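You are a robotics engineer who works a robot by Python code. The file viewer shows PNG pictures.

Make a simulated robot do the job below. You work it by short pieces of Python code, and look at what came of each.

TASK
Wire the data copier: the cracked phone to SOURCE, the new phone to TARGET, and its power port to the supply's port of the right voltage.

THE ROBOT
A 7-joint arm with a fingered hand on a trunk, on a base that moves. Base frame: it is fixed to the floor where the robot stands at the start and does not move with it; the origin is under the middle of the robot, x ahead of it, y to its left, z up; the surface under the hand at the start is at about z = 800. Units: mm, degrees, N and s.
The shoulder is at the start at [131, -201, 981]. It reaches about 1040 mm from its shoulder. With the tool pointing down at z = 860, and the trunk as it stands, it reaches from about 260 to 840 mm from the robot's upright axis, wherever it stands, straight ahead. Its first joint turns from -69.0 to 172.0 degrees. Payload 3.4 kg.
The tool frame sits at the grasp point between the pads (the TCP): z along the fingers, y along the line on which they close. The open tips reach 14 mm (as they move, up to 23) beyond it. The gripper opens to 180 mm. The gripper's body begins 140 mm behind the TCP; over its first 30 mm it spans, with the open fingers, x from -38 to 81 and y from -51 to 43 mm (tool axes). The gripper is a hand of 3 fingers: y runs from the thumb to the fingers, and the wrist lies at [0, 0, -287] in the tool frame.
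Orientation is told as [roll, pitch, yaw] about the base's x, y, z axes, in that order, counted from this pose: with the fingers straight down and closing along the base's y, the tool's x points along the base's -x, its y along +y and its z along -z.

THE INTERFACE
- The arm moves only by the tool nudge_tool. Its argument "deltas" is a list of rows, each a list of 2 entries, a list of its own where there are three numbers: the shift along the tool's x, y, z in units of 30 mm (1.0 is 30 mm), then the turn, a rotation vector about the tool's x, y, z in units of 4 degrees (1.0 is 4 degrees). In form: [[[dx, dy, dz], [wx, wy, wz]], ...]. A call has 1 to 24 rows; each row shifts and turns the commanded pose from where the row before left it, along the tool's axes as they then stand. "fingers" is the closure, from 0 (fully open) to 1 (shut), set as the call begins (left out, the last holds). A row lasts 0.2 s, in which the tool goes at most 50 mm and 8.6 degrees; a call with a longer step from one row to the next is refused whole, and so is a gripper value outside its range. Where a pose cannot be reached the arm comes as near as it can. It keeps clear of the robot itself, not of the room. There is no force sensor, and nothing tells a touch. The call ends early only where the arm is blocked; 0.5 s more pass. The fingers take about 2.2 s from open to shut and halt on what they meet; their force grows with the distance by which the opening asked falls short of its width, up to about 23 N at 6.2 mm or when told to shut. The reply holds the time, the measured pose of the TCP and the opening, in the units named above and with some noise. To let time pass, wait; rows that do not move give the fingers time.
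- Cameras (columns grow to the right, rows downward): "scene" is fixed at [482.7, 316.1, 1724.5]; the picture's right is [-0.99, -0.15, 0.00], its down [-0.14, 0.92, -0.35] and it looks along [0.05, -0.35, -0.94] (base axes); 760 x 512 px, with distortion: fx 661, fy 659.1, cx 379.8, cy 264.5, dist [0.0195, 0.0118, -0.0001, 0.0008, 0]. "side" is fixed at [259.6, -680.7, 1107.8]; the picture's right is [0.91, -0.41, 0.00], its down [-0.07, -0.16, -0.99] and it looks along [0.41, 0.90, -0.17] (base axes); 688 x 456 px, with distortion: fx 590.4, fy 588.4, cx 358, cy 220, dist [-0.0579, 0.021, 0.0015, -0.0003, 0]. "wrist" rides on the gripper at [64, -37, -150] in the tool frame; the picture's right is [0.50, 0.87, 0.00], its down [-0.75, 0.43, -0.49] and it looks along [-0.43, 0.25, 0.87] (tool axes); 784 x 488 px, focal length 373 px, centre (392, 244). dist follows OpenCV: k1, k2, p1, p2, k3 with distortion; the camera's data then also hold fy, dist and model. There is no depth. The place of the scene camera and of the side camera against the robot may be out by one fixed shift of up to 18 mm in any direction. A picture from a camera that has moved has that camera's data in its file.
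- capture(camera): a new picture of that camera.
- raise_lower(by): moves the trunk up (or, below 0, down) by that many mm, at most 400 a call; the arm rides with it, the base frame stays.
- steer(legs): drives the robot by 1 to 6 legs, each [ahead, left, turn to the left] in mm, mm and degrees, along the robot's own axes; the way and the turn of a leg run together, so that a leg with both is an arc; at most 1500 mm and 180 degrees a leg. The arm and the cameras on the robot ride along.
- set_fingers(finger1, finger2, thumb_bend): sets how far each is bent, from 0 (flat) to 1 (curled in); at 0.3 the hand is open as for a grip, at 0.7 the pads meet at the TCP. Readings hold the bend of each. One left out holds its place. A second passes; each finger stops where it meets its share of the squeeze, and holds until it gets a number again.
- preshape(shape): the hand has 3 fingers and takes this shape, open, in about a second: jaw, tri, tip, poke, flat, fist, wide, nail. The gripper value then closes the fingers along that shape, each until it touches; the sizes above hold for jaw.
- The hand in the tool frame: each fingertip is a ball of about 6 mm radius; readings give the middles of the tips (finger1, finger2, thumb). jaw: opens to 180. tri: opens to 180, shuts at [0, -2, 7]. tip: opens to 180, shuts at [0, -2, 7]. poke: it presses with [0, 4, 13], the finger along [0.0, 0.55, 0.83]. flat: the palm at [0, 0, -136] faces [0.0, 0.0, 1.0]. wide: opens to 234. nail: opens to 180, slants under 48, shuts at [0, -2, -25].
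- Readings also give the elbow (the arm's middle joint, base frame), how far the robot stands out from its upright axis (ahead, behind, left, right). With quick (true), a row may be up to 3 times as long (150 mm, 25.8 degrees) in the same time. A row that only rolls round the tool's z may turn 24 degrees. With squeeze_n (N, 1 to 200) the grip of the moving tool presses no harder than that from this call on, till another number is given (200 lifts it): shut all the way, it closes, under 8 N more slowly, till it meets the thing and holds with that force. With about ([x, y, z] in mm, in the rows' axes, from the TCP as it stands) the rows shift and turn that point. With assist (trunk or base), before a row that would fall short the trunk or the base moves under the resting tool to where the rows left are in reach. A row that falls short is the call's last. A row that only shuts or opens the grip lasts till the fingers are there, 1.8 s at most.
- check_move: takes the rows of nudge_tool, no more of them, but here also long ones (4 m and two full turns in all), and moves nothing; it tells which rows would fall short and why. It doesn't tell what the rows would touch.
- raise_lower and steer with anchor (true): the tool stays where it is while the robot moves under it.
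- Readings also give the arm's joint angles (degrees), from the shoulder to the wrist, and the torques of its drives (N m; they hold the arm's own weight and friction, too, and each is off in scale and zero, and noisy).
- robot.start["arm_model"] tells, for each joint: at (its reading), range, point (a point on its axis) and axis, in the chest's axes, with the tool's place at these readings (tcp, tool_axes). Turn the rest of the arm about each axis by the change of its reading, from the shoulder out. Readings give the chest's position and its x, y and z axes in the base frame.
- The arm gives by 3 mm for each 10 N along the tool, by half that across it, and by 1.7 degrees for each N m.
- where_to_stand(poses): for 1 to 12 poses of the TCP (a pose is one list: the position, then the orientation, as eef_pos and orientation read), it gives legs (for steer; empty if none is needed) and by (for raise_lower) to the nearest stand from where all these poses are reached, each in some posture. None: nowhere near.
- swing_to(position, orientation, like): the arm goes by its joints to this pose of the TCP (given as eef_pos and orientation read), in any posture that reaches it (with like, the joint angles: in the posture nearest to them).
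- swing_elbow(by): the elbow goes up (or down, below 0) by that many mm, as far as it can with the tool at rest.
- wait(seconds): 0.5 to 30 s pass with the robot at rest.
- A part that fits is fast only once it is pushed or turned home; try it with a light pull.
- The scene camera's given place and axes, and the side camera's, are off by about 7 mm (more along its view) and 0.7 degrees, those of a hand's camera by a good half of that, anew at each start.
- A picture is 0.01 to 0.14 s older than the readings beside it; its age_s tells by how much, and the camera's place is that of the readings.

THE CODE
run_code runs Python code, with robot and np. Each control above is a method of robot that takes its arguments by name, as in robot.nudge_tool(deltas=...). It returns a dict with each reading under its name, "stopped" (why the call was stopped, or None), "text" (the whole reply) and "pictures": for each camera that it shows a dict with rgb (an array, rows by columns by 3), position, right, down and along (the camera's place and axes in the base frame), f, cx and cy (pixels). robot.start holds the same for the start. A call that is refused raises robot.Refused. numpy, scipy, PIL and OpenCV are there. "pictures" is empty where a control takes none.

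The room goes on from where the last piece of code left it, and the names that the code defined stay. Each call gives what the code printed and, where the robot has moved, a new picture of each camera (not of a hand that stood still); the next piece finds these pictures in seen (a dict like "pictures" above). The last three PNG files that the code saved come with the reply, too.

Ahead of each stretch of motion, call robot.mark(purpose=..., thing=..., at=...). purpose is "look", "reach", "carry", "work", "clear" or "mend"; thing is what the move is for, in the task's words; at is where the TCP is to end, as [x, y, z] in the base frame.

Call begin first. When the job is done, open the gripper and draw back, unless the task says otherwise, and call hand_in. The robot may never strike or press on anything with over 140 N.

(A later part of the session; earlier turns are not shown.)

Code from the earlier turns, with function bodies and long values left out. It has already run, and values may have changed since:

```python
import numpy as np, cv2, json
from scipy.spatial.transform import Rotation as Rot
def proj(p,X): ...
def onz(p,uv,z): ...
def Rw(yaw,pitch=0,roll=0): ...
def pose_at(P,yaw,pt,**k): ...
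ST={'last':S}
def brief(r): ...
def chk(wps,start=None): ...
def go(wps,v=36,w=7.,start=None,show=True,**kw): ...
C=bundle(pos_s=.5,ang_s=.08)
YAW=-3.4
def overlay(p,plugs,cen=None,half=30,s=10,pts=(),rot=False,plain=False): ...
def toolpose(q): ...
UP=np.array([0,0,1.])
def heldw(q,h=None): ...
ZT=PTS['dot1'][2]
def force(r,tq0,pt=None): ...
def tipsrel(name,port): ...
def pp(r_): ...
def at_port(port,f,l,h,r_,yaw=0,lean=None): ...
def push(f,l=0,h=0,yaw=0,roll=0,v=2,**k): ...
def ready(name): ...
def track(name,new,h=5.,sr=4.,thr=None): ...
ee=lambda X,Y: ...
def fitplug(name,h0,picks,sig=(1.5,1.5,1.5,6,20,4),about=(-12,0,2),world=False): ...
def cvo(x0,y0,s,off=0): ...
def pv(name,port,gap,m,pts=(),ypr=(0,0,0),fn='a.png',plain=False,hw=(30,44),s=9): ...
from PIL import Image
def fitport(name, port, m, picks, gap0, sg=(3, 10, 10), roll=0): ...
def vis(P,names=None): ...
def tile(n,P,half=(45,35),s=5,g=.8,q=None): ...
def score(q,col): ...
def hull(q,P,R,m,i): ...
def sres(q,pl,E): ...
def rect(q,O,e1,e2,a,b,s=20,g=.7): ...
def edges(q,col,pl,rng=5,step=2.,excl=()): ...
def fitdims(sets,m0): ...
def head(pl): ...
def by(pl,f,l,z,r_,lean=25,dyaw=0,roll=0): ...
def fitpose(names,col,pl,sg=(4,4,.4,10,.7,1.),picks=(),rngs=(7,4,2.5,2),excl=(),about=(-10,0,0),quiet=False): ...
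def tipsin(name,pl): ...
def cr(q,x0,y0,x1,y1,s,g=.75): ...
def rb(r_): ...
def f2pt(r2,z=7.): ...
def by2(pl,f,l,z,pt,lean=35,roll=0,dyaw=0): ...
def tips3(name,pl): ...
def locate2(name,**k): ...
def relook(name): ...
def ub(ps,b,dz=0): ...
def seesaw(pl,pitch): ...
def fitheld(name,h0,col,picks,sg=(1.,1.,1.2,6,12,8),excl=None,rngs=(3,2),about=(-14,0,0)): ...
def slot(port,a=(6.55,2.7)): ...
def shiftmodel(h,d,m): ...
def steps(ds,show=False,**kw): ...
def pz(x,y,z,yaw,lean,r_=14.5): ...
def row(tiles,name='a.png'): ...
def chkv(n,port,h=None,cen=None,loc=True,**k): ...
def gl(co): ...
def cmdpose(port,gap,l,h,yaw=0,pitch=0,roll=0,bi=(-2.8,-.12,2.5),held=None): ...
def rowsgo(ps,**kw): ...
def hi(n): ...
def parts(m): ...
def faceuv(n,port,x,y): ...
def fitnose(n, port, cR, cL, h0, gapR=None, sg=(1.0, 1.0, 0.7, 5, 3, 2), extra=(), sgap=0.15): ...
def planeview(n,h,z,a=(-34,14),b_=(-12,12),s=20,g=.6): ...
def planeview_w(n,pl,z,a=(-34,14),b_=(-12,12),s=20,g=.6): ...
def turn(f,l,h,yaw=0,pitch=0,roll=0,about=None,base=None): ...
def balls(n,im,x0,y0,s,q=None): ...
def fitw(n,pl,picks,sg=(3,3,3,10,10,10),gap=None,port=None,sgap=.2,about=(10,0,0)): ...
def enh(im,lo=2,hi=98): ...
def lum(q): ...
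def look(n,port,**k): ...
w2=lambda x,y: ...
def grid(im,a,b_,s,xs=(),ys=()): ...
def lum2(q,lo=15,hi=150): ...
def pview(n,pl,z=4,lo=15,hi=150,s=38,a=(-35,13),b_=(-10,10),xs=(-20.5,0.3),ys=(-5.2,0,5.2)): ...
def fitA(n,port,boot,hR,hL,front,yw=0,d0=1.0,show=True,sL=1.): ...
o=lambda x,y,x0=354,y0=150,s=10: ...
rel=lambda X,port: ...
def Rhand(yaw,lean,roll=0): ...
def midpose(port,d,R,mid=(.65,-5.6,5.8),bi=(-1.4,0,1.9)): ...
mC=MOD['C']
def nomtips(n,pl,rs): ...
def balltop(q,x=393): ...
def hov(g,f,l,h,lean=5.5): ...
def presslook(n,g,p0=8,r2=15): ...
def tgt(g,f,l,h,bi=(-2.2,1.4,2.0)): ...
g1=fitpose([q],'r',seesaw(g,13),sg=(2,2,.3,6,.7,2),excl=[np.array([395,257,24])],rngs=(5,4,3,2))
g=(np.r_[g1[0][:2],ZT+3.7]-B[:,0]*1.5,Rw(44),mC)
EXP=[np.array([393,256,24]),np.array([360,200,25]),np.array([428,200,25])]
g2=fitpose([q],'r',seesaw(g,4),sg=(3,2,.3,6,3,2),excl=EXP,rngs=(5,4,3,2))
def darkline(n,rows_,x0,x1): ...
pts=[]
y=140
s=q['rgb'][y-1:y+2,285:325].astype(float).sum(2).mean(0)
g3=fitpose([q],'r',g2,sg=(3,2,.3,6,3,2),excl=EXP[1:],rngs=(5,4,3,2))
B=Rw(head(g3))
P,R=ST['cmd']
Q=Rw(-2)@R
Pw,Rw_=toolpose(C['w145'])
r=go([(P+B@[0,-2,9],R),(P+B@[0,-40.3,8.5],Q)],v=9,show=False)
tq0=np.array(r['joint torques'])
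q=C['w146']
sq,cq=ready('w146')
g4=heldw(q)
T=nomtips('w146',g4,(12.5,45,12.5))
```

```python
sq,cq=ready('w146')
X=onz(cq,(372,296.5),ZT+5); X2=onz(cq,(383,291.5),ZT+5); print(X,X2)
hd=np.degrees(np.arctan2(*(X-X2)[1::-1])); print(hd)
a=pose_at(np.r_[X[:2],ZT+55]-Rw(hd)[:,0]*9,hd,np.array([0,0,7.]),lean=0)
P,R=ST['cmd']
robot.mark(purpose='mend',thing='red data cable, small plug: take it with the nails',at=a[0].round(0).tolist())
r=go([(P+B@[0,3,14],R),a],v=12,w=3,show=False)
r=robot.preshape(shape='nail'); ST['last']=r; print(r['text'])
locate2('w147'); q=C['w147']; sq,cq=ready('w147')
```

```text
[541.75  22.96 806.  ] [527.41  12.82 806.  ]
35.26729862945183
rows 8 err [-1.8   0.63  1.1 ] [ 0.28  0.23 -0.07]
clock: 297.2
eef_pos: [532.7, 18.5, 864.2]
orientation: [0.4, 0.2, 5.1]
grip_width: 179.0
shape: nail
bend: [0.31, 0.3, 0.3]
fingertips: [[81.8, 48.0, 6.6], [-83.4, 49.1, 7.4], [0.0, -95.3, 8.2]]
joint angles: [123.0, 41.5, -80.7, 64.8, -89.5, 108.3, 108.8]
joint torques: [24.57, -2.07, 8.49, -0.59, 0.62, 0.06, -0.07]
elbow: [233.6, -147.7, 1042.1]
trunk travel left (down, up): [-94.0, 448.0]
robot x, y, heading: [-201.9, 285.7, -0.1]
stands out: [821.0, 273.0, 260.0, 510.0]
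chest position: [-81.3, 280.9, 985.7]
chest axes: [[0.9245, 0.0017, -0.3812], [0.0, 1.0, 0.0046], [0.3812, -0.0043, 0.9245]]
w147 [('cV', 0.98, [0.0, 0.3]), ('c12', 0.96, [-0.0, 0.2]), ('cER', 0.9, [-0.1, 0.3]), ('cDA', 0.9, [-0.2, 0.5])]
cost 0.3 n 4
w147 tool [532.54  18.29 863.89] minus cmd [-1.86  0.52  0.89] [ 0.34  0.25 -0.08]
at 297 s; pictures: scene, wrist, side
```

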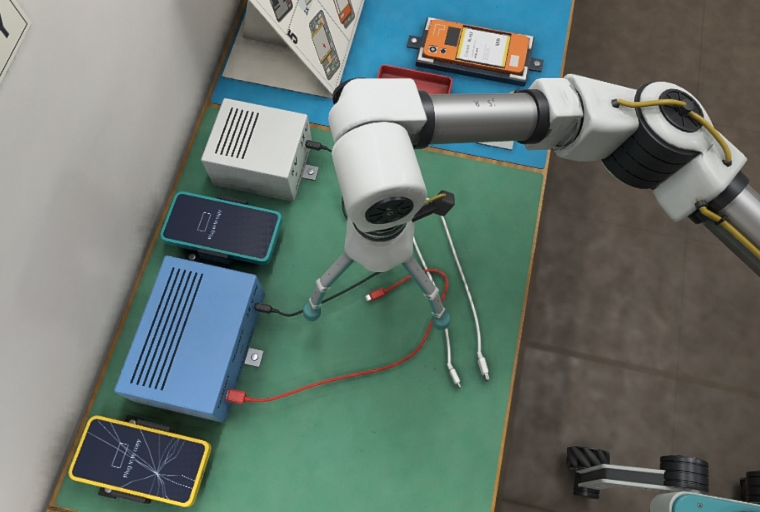

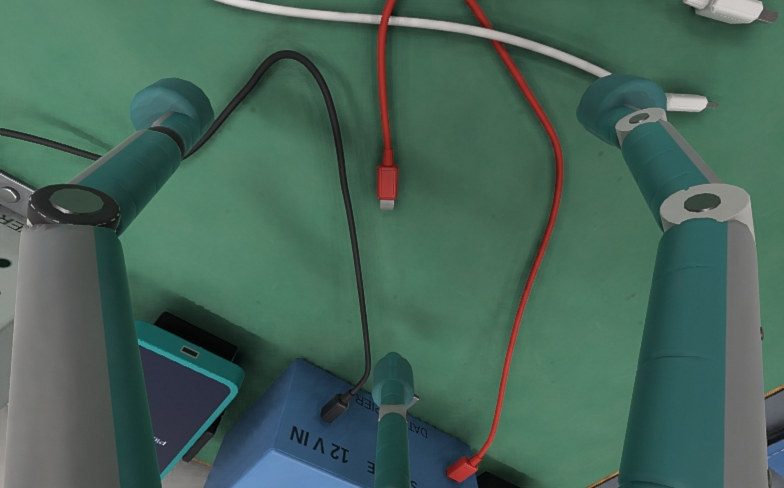

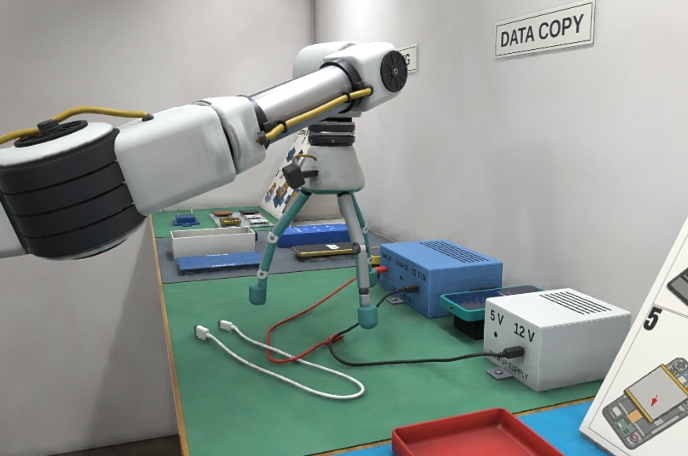

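```python
robot.mark(purpose='reach',thing='red cable small plug',at=[533,18,864])
r=robot.nudge_tool(deltas=[[[0,0,0],[0,0,0]]],fingers=0.85); ST['last']=r
print(r['text'])
locate2('w148')
Image.fromarray(C['w148']['rgb']).resize((1568,976),Image.BICUBIC).save('a.png')
```

```text
clock: 300.2
eef_pos: [532.7, 18.4, 864.1]
orientation: [0.4, 0.2, 5.1]
grip_width: 26.0
shape: nail
bend: [0.7, 0.7, 0.48]
fingertips: [[17.4, 9.7, -25.6], [-17.1, 11.0, -24.1], [-0.1, -18.7, -25.0]]
joint angles: [123.0, 41.5, -80.7, 64.8, -89.5, 108.3, 108.8]
joint torques: [24.93, -2.09, 8.42, -0.84, 0.61, 0.13, -0.04]
elbow: [233.6, -147.7, 1042.1]
joints allow a turn about the tool's z of: [60.0, -280.0]
trunk travel left (down, up): [-94.0, 448.0]
robot x, y, heading: [-201.9, 285.7, -0.1]
stands out: [813.0, 273.0, 260.0, 510.0]
chest position: [-81.3, 281.0, 985.7]
chest axes: [[0.9245, 0.0017, -0.3812], [0.0001, 1.0, 0.0046], [0.3812, -0.0043, 0.9245]]
w148 [('dot1', 0.95, [0.7, 0.7]), ('dot2', 0.89, [0.7, 0.6]), ('cV', 0.98, [-0.0, 0.3]), ('c12', 0.96, [-0.1, 0.2]), ('cER', 0.91, [-0.2, 0.3]), ('cDA', 0.89, [-0.3, 0.6])]
cost 1.6 n 6
w148 tool [532.16  17.86 864.06] minus cmd [-2.24  0.09  1.06] [ 0.31  0.22 -0.02]
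at 300 s; pictures: scene, wrist, side, a.png
```

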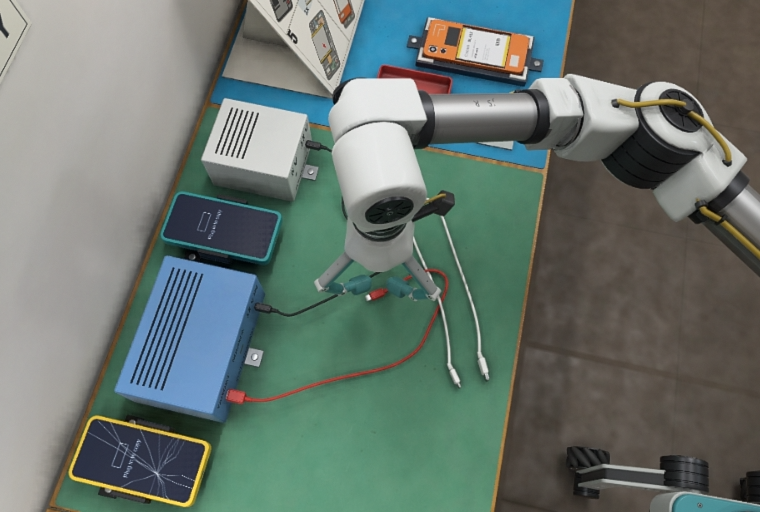

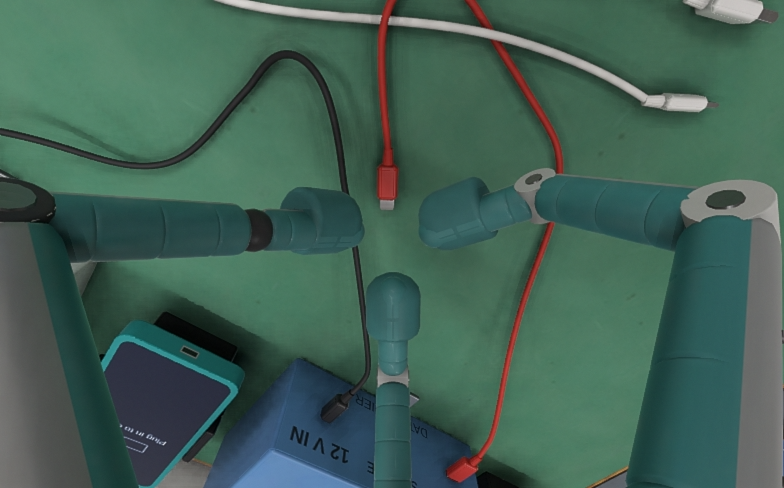

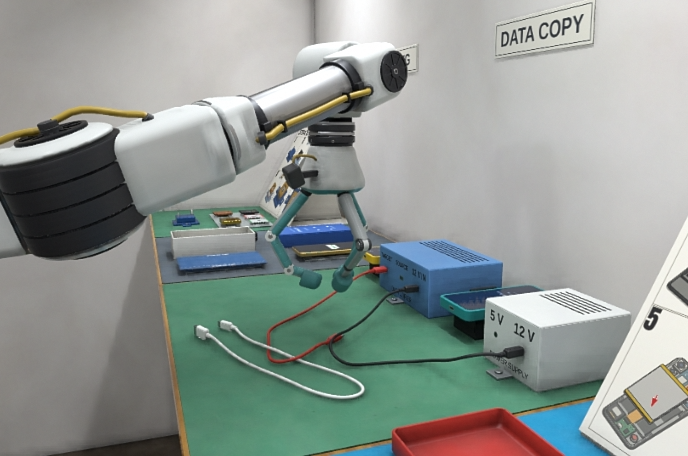

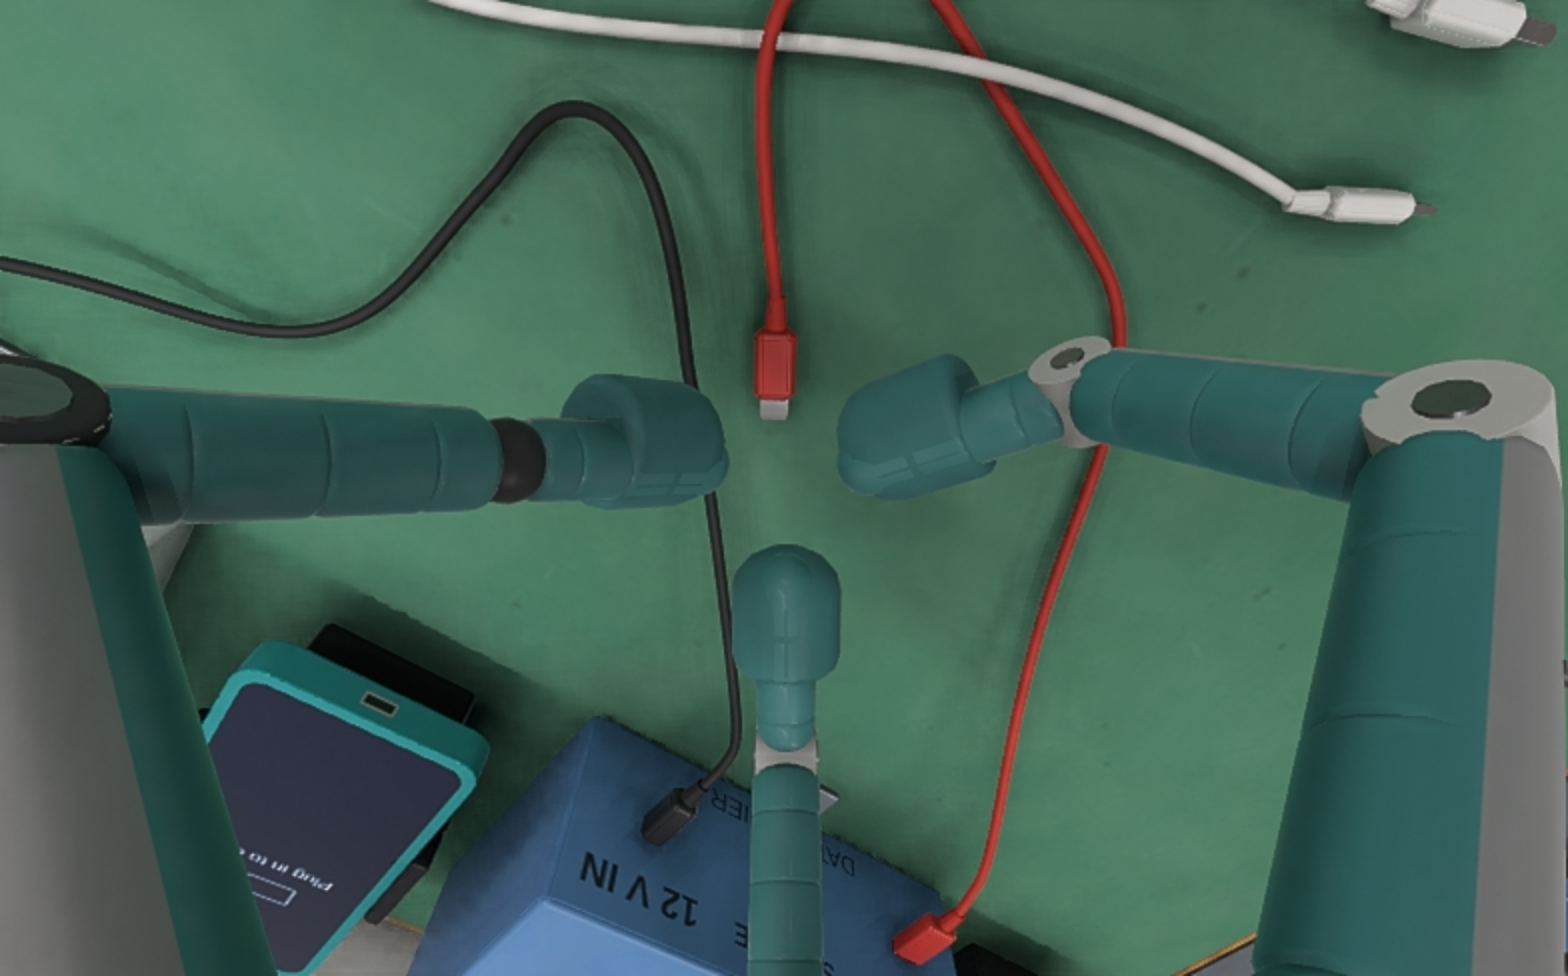

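```python
sq,cq=ready('w148'); q=C['w148']
P,R=toolpose(q); T=P+np.array(r['fingertips'])@R.T
print(T)
c=T.mean(0)
row([overlay(sq,[],cen=proj(sq,c)[0]+[0,-20],half=(60,55),s=9,pts=T),overlay(q,[],cen=(390,245),half=(85,85),s=5,pts=T)])
g0=(np.array([543,23,ZT+3.7]),Rw(35),mC)
g=fitpose([q,sq,cq],'r',g0,sg=(4,4,.3,6,.5,.5))
row([overlay(q,[g],half=(25,35),s=12),overlay(q,[g],half=(25,35),s=12,plain=True),overlay(sq,[g],half=(18,18),s=20)],'b.png')
print(robot.start['text'][:1500])
```

```text
[[514.05  25.79 889.77]
 [548.28  30.25 888.16]
 [534.06  -0.89 888.95]]
dx [-0.24 -0.8   0.02 -0.4   0.01  0.  ] P [543.3   22.15 804.72] ypr [34.6   0.01  0.  ] n [33, 5, 10] rms [0.22, 0.26, 0.14] picks [] sd [0.59 0.13 0.28 0.87 0.5  0.5 ]
clock: 0.0
eef_pos: [383.3, -223.4, 1043.4]
orientation: [-0.1, 0.0, 0.1]
grip_width: 179.9
shape: jaw
bend: [0.3, 0.3, 0.3]
fingertips: [[82.8, 48.0, 7.1], [-83.6, 48.4, 6.8], [0.5, -95.4, 6.7]]
joint angles: [167.1, 58.6, -97.3, 111.6, -46.7, 115.0, 151.0]
joint torques: [10.9, -9.33, 5.94, -5.87, 0.61, 0.1, -0.03]
elbow: [264.3, -514.0, 1165.1]
trunk travel left (down, up): [-94.0, 448.0]
robot x, y, heading: [0.5, 2.9, 0.1]
stands out: [496.0, 256.0, 238.0, 593.0]
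chest position: [116.1, -5.5, 988.1]
chest axes: [[0.9255, 0.0018, -0.3787], [0.0, 1.0, 0.0048], [0.3787, -0.0044, 0.9255]]
at 300 s; pictures: a.png, b.png
```

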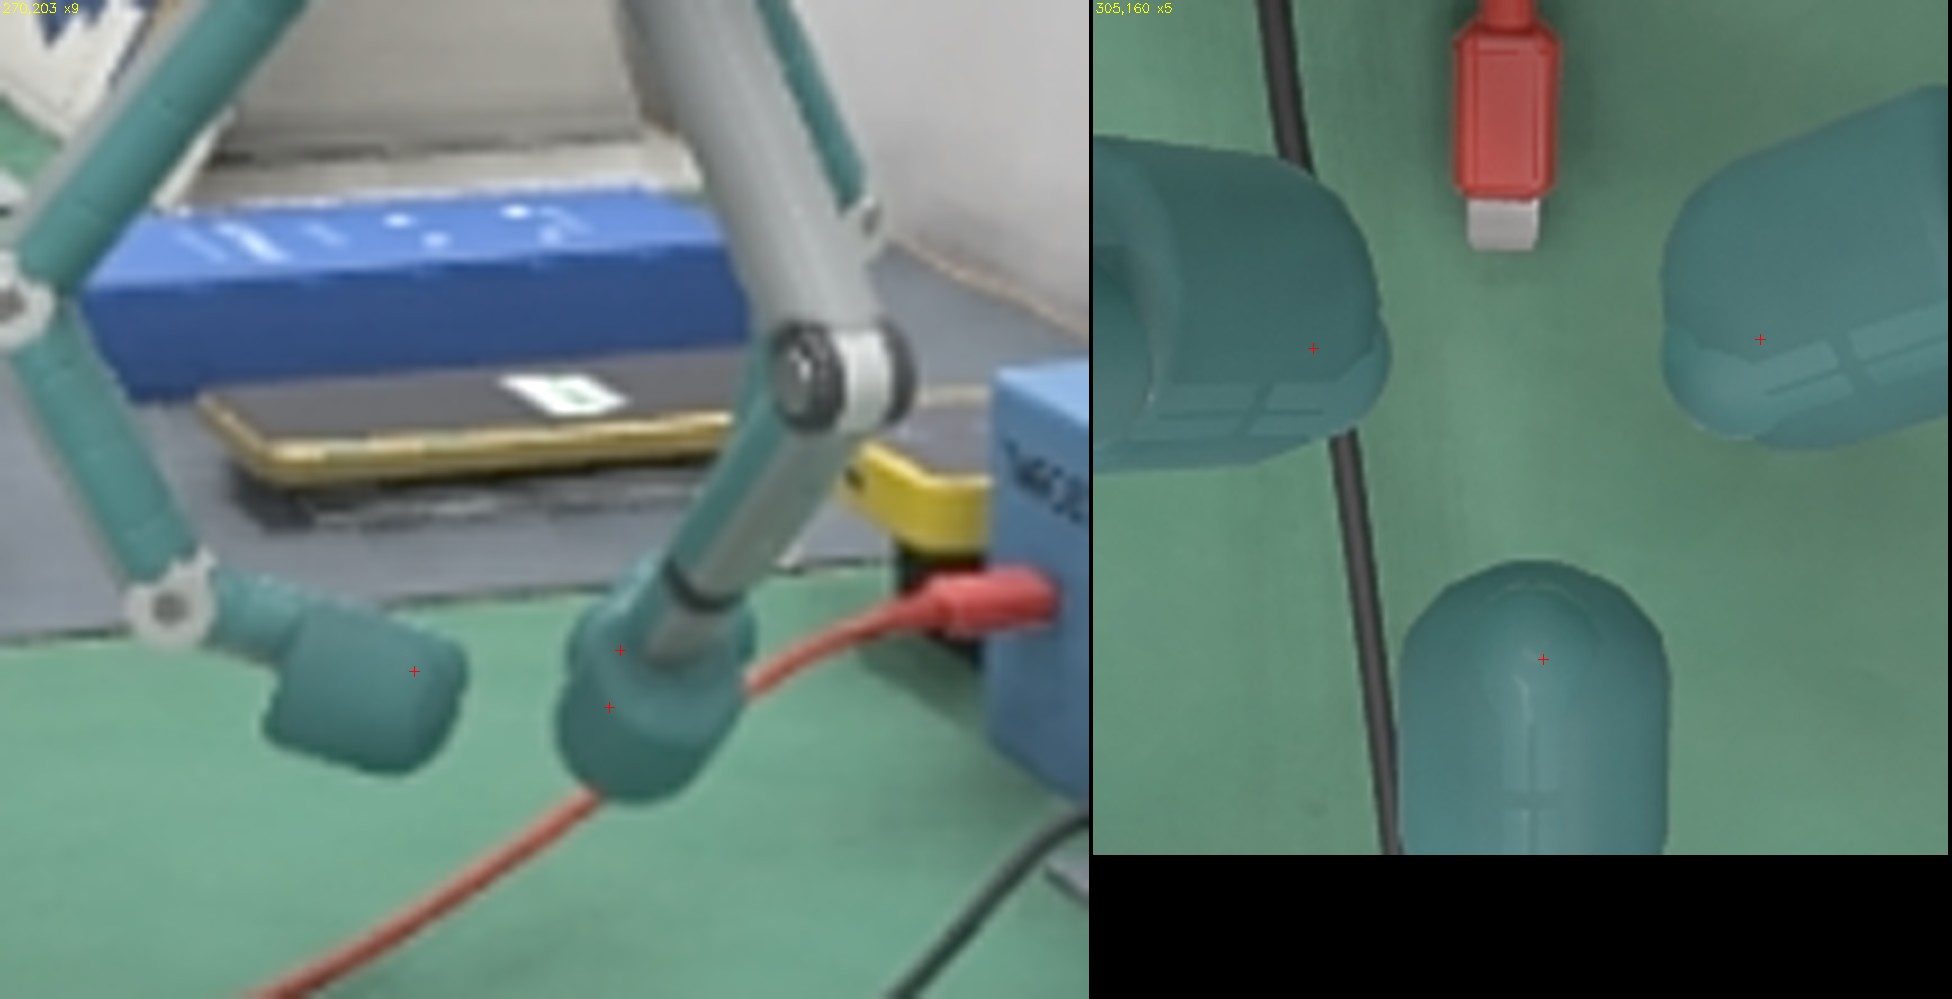

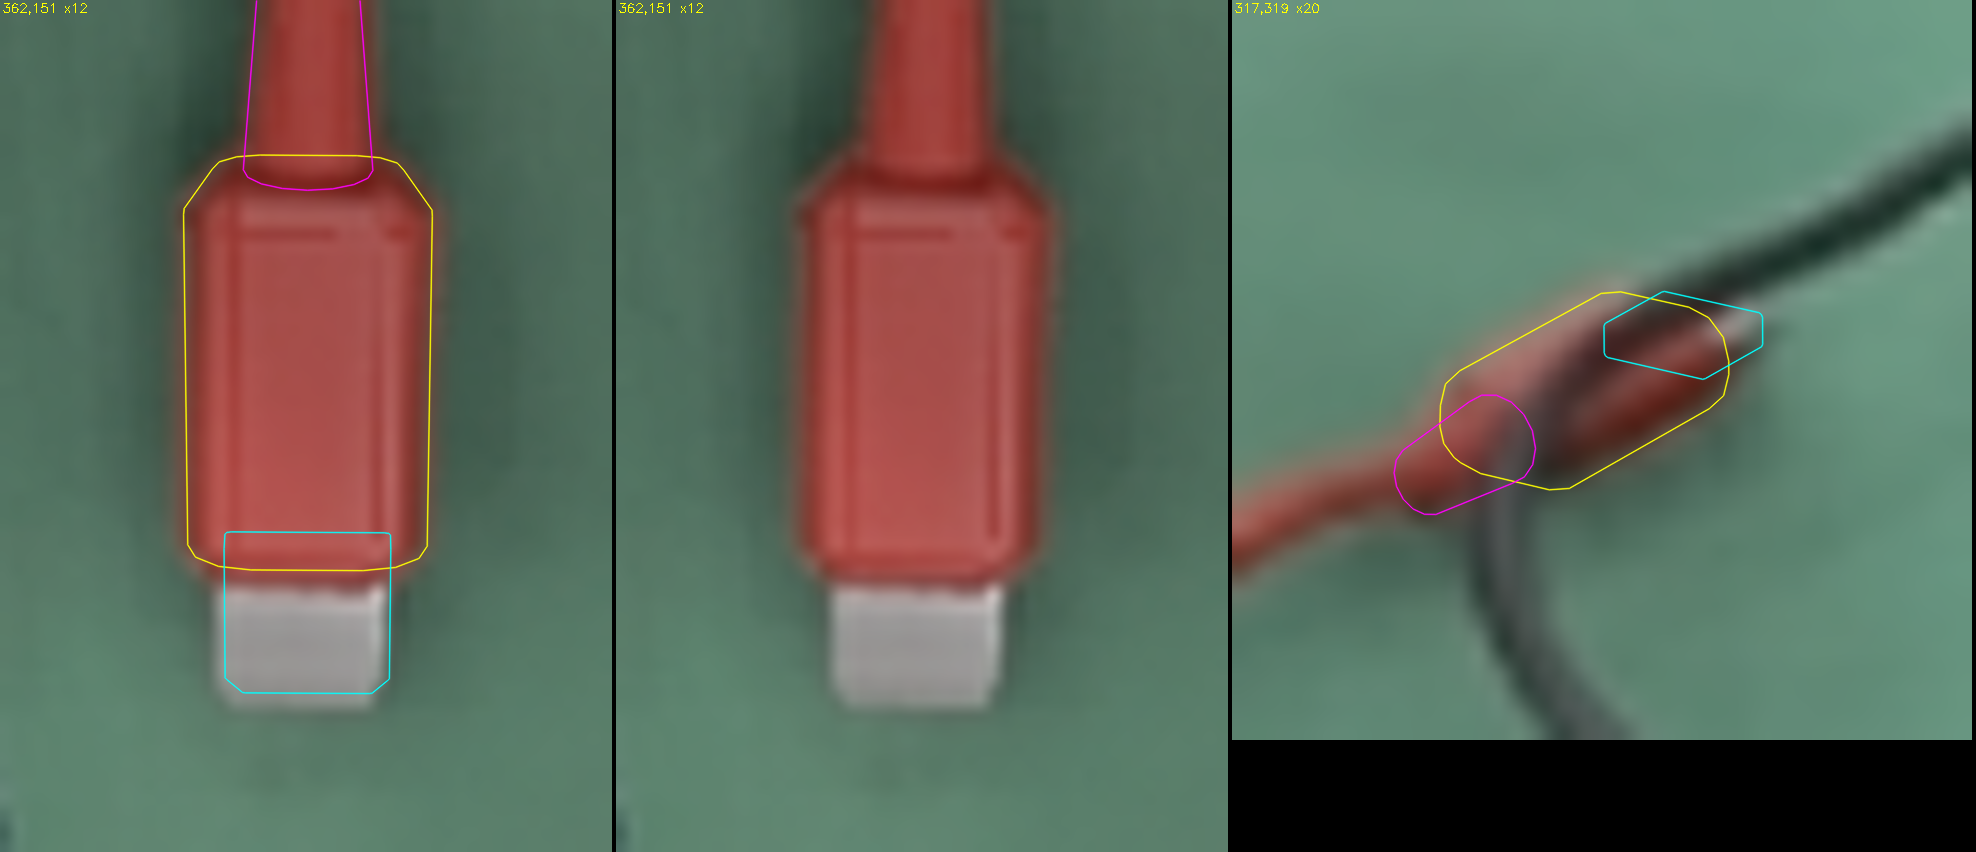

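```python
g=(g[0]+g[1][:,0]*0.6,g[1],g[2]); GC=g
b=(np.array([2.24,-0.09,-1.06]),Rot.from_rotvec(np.radians([-.31,-.22,0])).as_matrix())
def nailpose(g,h,f=0,l=0):
    y=head(g); R=Rw(y-30)@np.diag([-1.,1,-1]); P=g[0]+Rw(y)@np.array([f,l,0]); P[2]=ZT+h
    return P-R@np.array([0,.3,-25.]),R
p=nailpose(g,19); p=(p[0]+b[0],b[1]@p[1])
lo=nailpose(g,3); chk([p,(lo[0]+b[0],p[1])],start=ST['cmd'])
robot.mark(purpose='reach',thing='red cable small plug',at=[544,22,783])
mid=(p[0]+UP*22,p[1])
r=go([mid,p],v=18,fingers=0.83)
locate2('w149'); q=C['w149']; sq,cq=ready('w149')
T=tips3('w149',g)
g1=fitpose([q],'r',g,sg=(2,2,.1,3,.3,.3))
row([overlay(q,[g],cen=(390,225),half=(70,70),s=7,pts=T),overlay(sq,[g],cen=proj(sq,T.mean(0))[0]+[0,-5],half=(50,45),s=9,pts=T)])
```

```text
every row is in reach
fingertips at the last pose, as now bent (base frame): [[528.0, 30.0, 803.0], [561.0, 34.0, 803.0], [547.0, 3.0, 804.0]]
rows 6 err [ 0.14  0.9  -0.04] [ 0.23 -0.09  0.1 ]
{'stopped': None, 'clock': 301.9, 'eef_pos': [546.2, 23.0, 793.9], 'orientation': [-0.1, -0.3, 4.7], 'bend': [0.69, 0.68, 0.48], 'fingertips': [[18.9, 10.4, -25.5], [-19.3, 10.4, -23.8], [-0.1, -22.1, -24.6]], 'joint angles': [117.3, 41.9, -82.6, 66.5, -91.2, 101.3, 110.0], 'joint torques': [24.69, -1.47, 9.02, -0.97, 0.56, 0.0, -0.12], 'elbow': [232.8, -150.6, 1014.4]}
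w149 [('dot1', 0.95, [1.4, -0.0]), ('dot2', 0.78, [1.1, -0.2])]
cost 3.5 n 2
w149 tool [543.96  22.8  794.27] minus cmd [-2.1   0.7   0.33] [ 0.27 -0.03  0.12]
f1,f2,thumb (fwd,left,over mat) [[-11.0, 18.7, 18.7], [22.1, -0.4, 17.1], [-10.7, -19.0, 17.9]]
dx [-0.61  0.3  -0.01  0.06  0.01 -0.  ] P [543.12  22.41 804.7 ] ypr [34.66  0.02  0.  ] n [50] rms [0.27] picks [] sd [0.25 0.08 0.1  0.54 0.3  0.3 ]
at 302 s; pictures: scene, wrist, side, a.png
```

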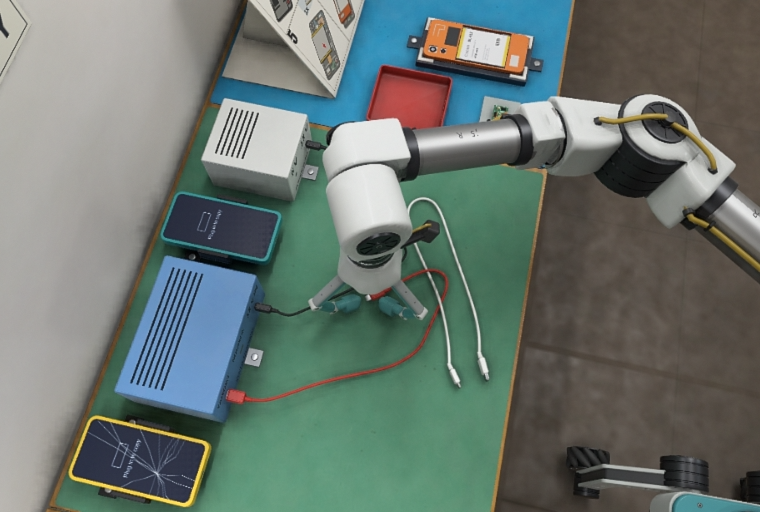

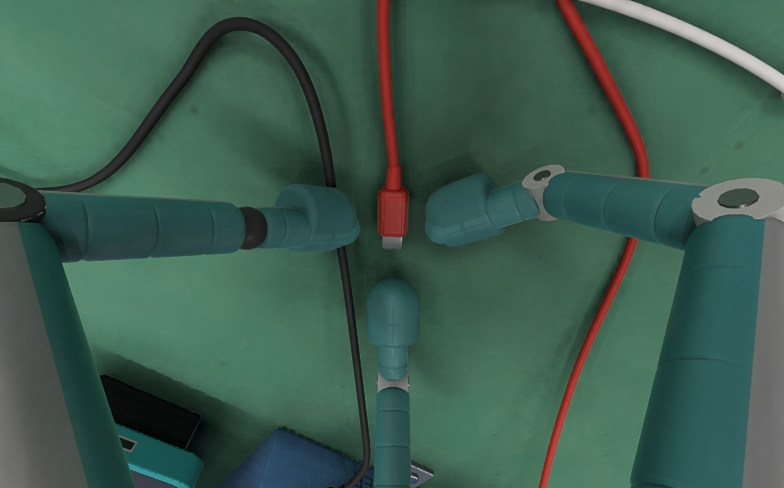

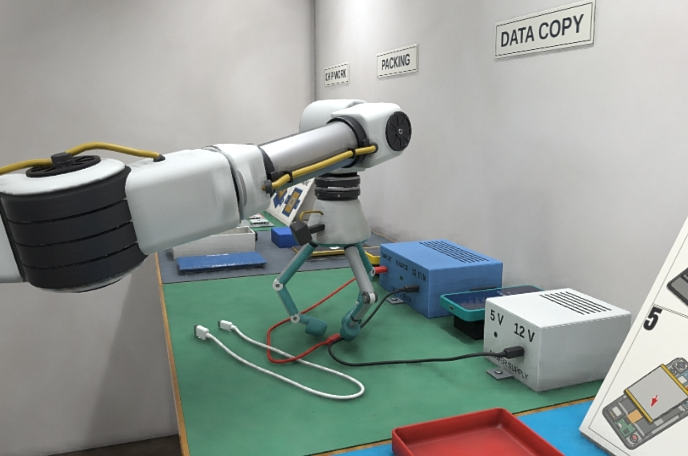

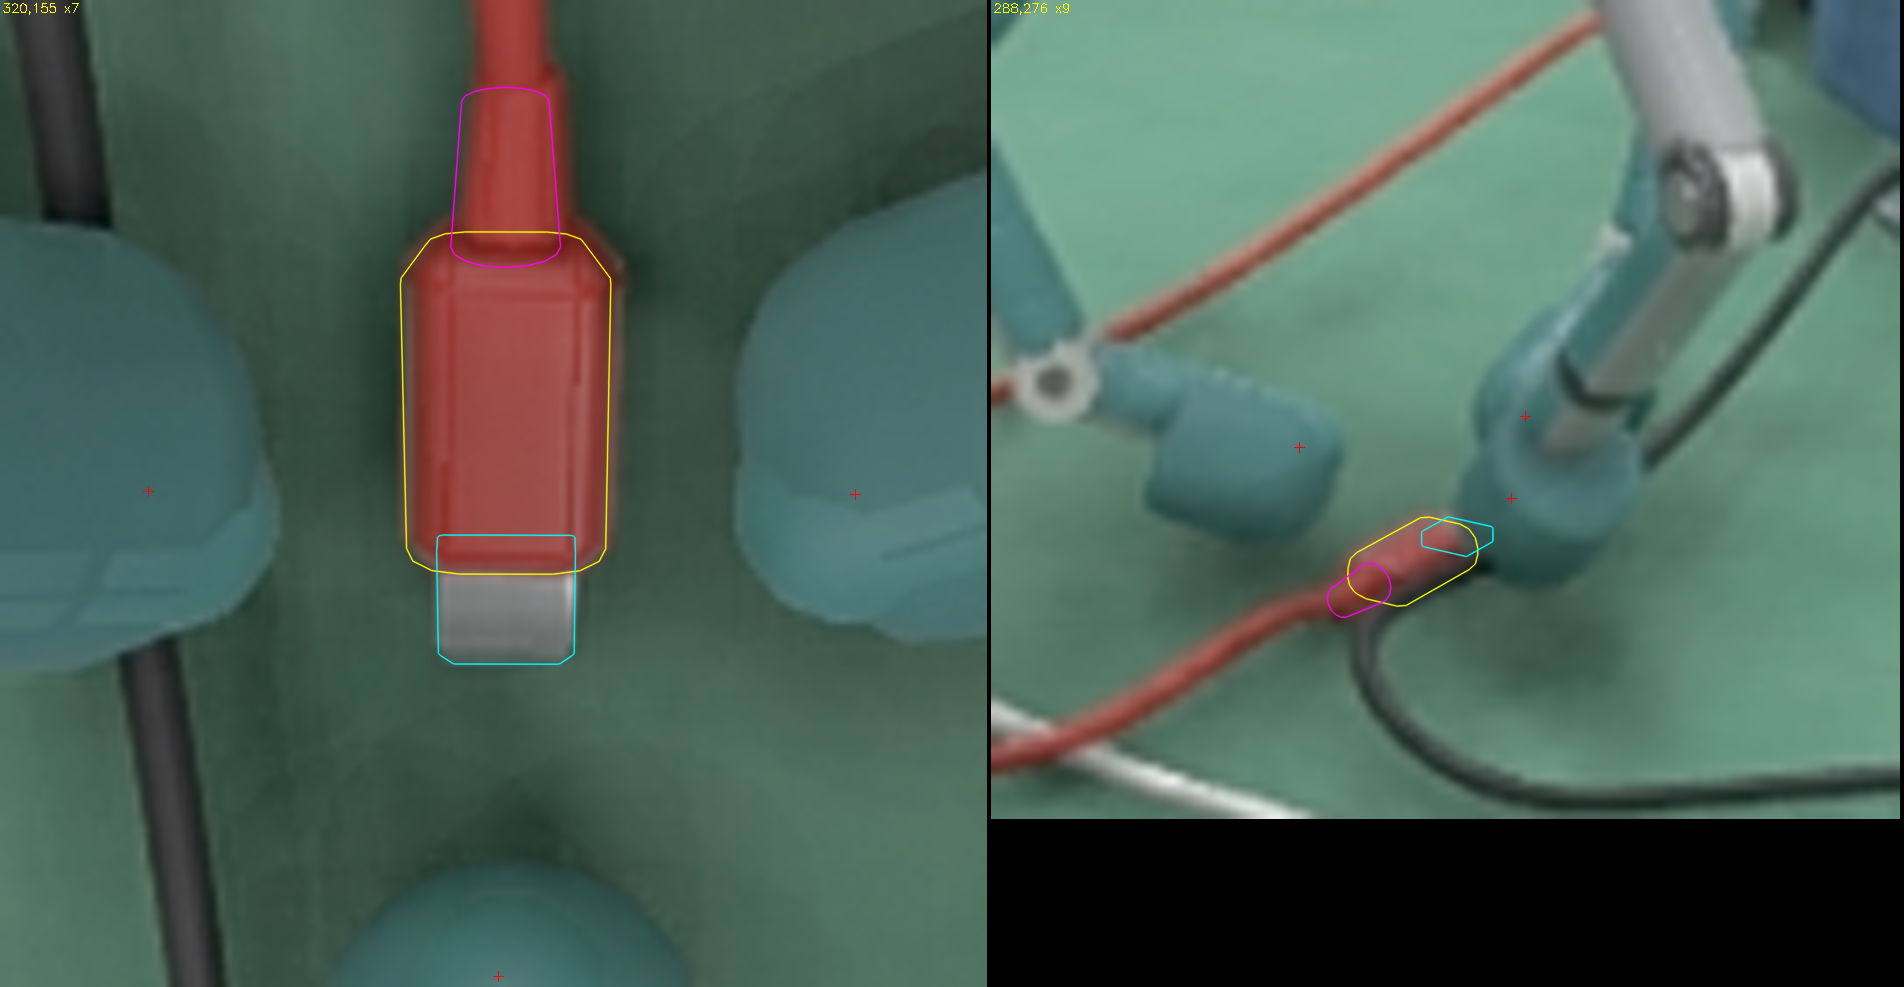

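```python
def cabx(q,y,x0,x1):
    L=q['rgb'][y,x0:x1].astype(float); gch=L[:,1]-L[:,0]; w=np.clip(np.median(gch)-gch-8,0,None)*(L[:,1]<75); return x0+(w*np.arange(len(w))).sum()/w.sum()
for n,ys,xr in [('w148',[150,165,180,260,280],(325,372)),('w149',[150,165,178,260,280,300],(312,365))]:
    for y in ys:
        x=cabx(C[n],y,*xr)
        print(n,y,round(x,1),[((onz(C[n],(x,y),ZT+h)-g[0])@Rw(head(g)))[:2].round(1).tolist() for h in (2,8,14,20)])
# overlay candidates in side view
ims=[]
for n,ys,xr in [('w148',[150,165,180,260],(325,372)),('w149',[150,165,178,260,280],(312,365))]:
    s_,c_=ready(n); pts=[onz(C[n],(cabx(C[n],y,*xr),y),ZT+h) for y in ys for h in (2,8,14,20)]
    ims.append(overlay(s_,[],cen=(348,335),half=(34,34),s=14,pts=pts))
row(ims)
```

```text
w148 150 339.4 [[-27.5, -27.2], [-29.1, -26.3], [-30.8, -25.5], [-32.4, -24.7]]
w148 165 341.1 [[-18.7, -26.7], [-20.6, -25.9], [-22.5, -25.1], [-24.4, -24.3]]
w148 180 343.0 [[-9.6, -26.1], [-11.8, -25.3], [-14.0, -24.5], [-16.1, -23.7]]
w148 260 356.4 [[46.0, -20.4], [42.3, -19.7], [38.5, -19.1], [34.8, -18.5]]
w148 280 359.2 [[62.2, -19.1], [58.0, -18.5], [53.8, -17.9], [49.6, -17.3]]
w149 150 325.0 [[-34.4, -25.3], [-36.1, -24.2], [-37.7, -23.1], [-39.4, -21.9]]
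w149 165 327.4 [[-28.5, -24.9], [-30.5, -23.8], [-32.4, -22.7], [-34.3, -21.6]]
w149 178 329.6 [[-23.3, -24.5], [-25.4, -23.4], [-27.6, -22.3], [-29.7, -21.2]]
w149 260 342.7 [[14.9, -21.9], [11.1, -20.9], [7.3, -19.9], [3.6, -18.9]]
w149 280 348.3 [[25.7, -20.1], [21.5, -19.2], [17.2, -18.2], [13.0, -17.3]]
w149 300 350.8 [[37.3, -19.5], [32.6, -18.6], [27.8, -17.8], [23.1, -16.9]]
at 302 s; pictures: a.png
```

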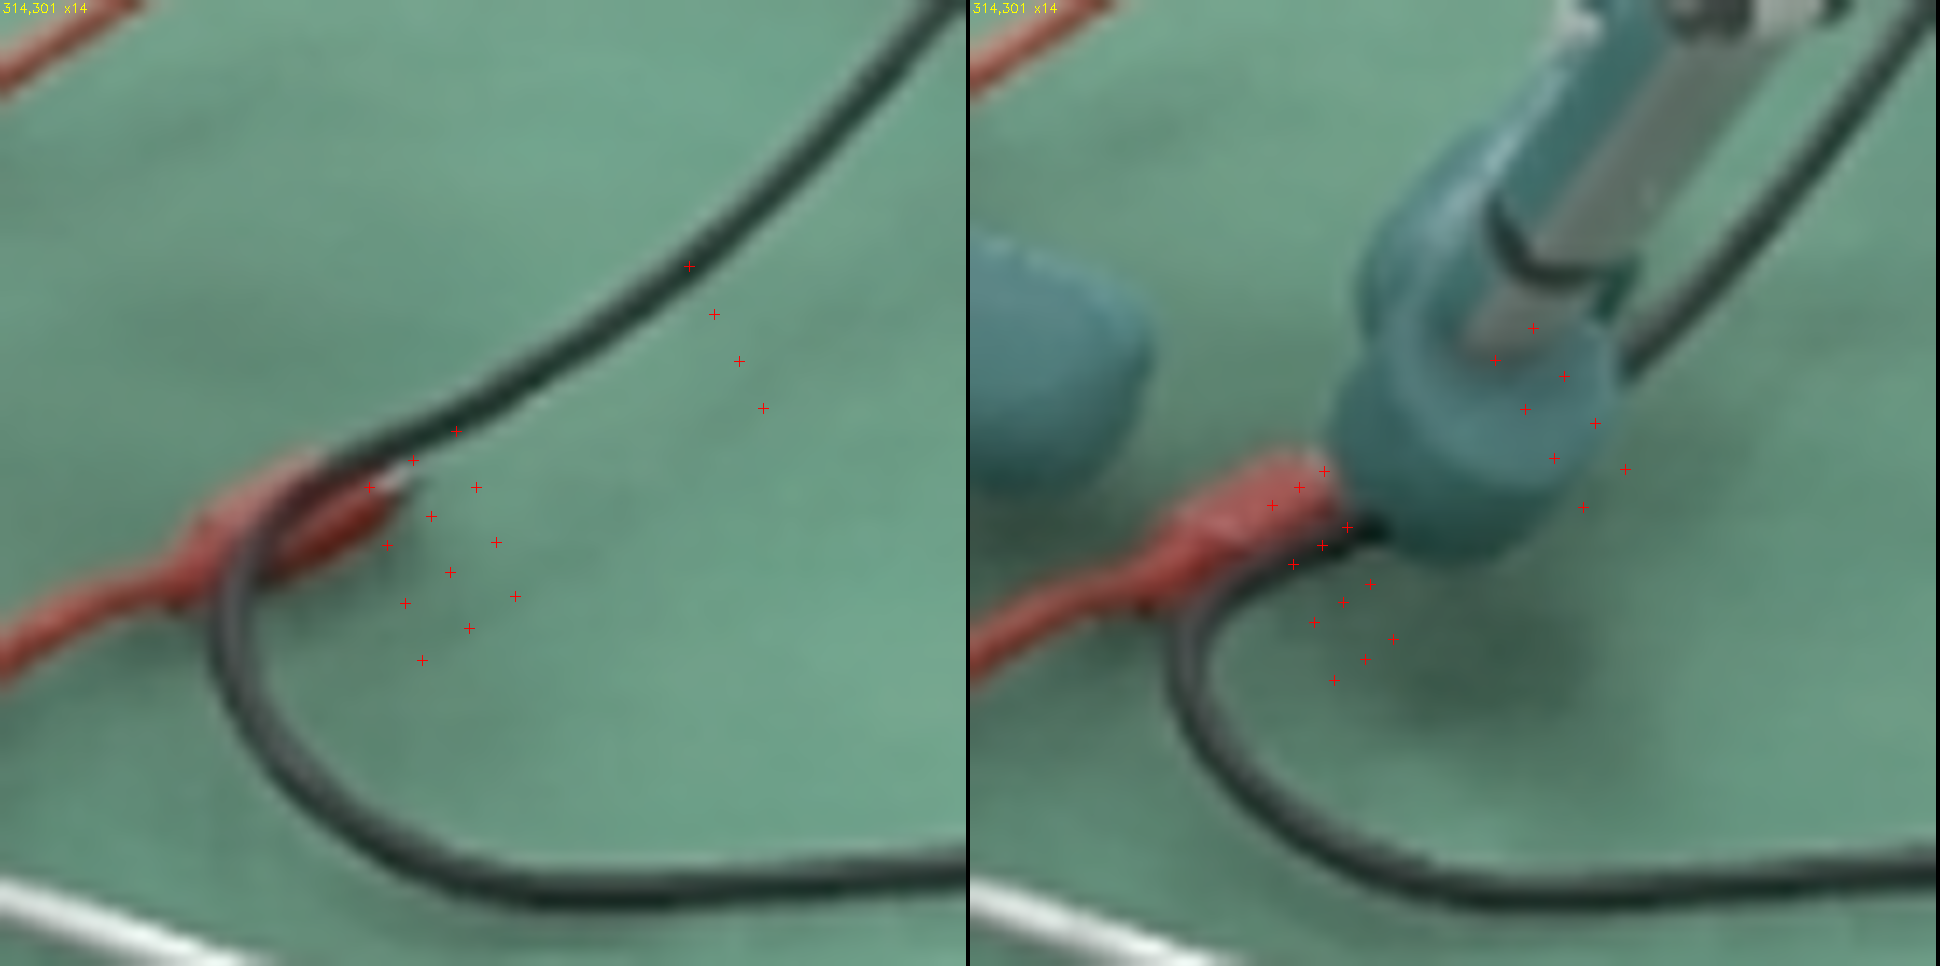

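```python
tq0=np.array(ST['last']['joint torques'])
P0,Rq=ST['cmd']; B=Rw(head(g)); H0=17.9
ps=[(P0+B@np.array([f,l,0])+UP*(h-H0),Rq) for f,l,h in [(0,1,25),(0,5,30),(0,9,28),(0,8,21),(0,5,16.5),(0,2,14.5),(-.3,.2,12.5),(-.5,0,10),(-.5,0,8.3)]]
robot.mark(purpose='reach',thing='red cable small plug',at=[544,22,783])
r=rowsgo(ps); brief(r); print('F',force(r,tq0))
locate2('w150'); q=C['w150']; sq,cq=ready('w150')
T=tips3('w150',g)
g1=fitpose([q],'r',g,sg=(2,2,.1,3,.3,.3))
row([overlay(q,[g],cen=(390,235),half=(70,70),s=7,pts=T),overlay(sq,[g],cen=proj(sq,T.mean(0))[0]+[0,-5],half=(50,45),s=9,pts=T)])
```

```text
{'stopped': None, 'clock': 304.0, 'eef_pos': [544.4, 22.7, 785.7], 'orientation': [0.0, -0.3, 4.7], 'bend': [0.69, 0.68, 0.48], 'fingertips': [[18.9, 10.4, -25.5], [-19.3, 10.4, -23.8], [-0.1, -22.1, -24.6]], 'joint angles': [116.4, 42.2, -82.5, 67.0, -91.5, 100.6, 110.1], 'joint torques': [24.43, -0.32, 8.84, -0.41, 0.6, 0.01, -0.06], 'elbow': [235.3, -149.1, 1012.2]}
F [-0.2   0.15 -0.44]
w150 []
w150 tool [544.14  22.32 786.37] minus cmd [-1.51  0.5   2.03] [ 0.34 -0.08  0.03]
f1,f2,thumb (fwd,left,over mat) [[-11.1, 18.2, 10.8], [22.0, -0.9, 9.3], [-10.9, -19.5, 10.0]]
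dx [-0.11 -0.39 -0.   -0.08 -0.    0.  ] P [543.94  22.1  804.71] ypr [34.52  0.01  0.  ] n [52] rms [0.33] picks [] sd [0.24 0.07 0.1  0.51 0.3  0.3 ]
at 304 s; pictures: scene, wrist, side, a.png
```

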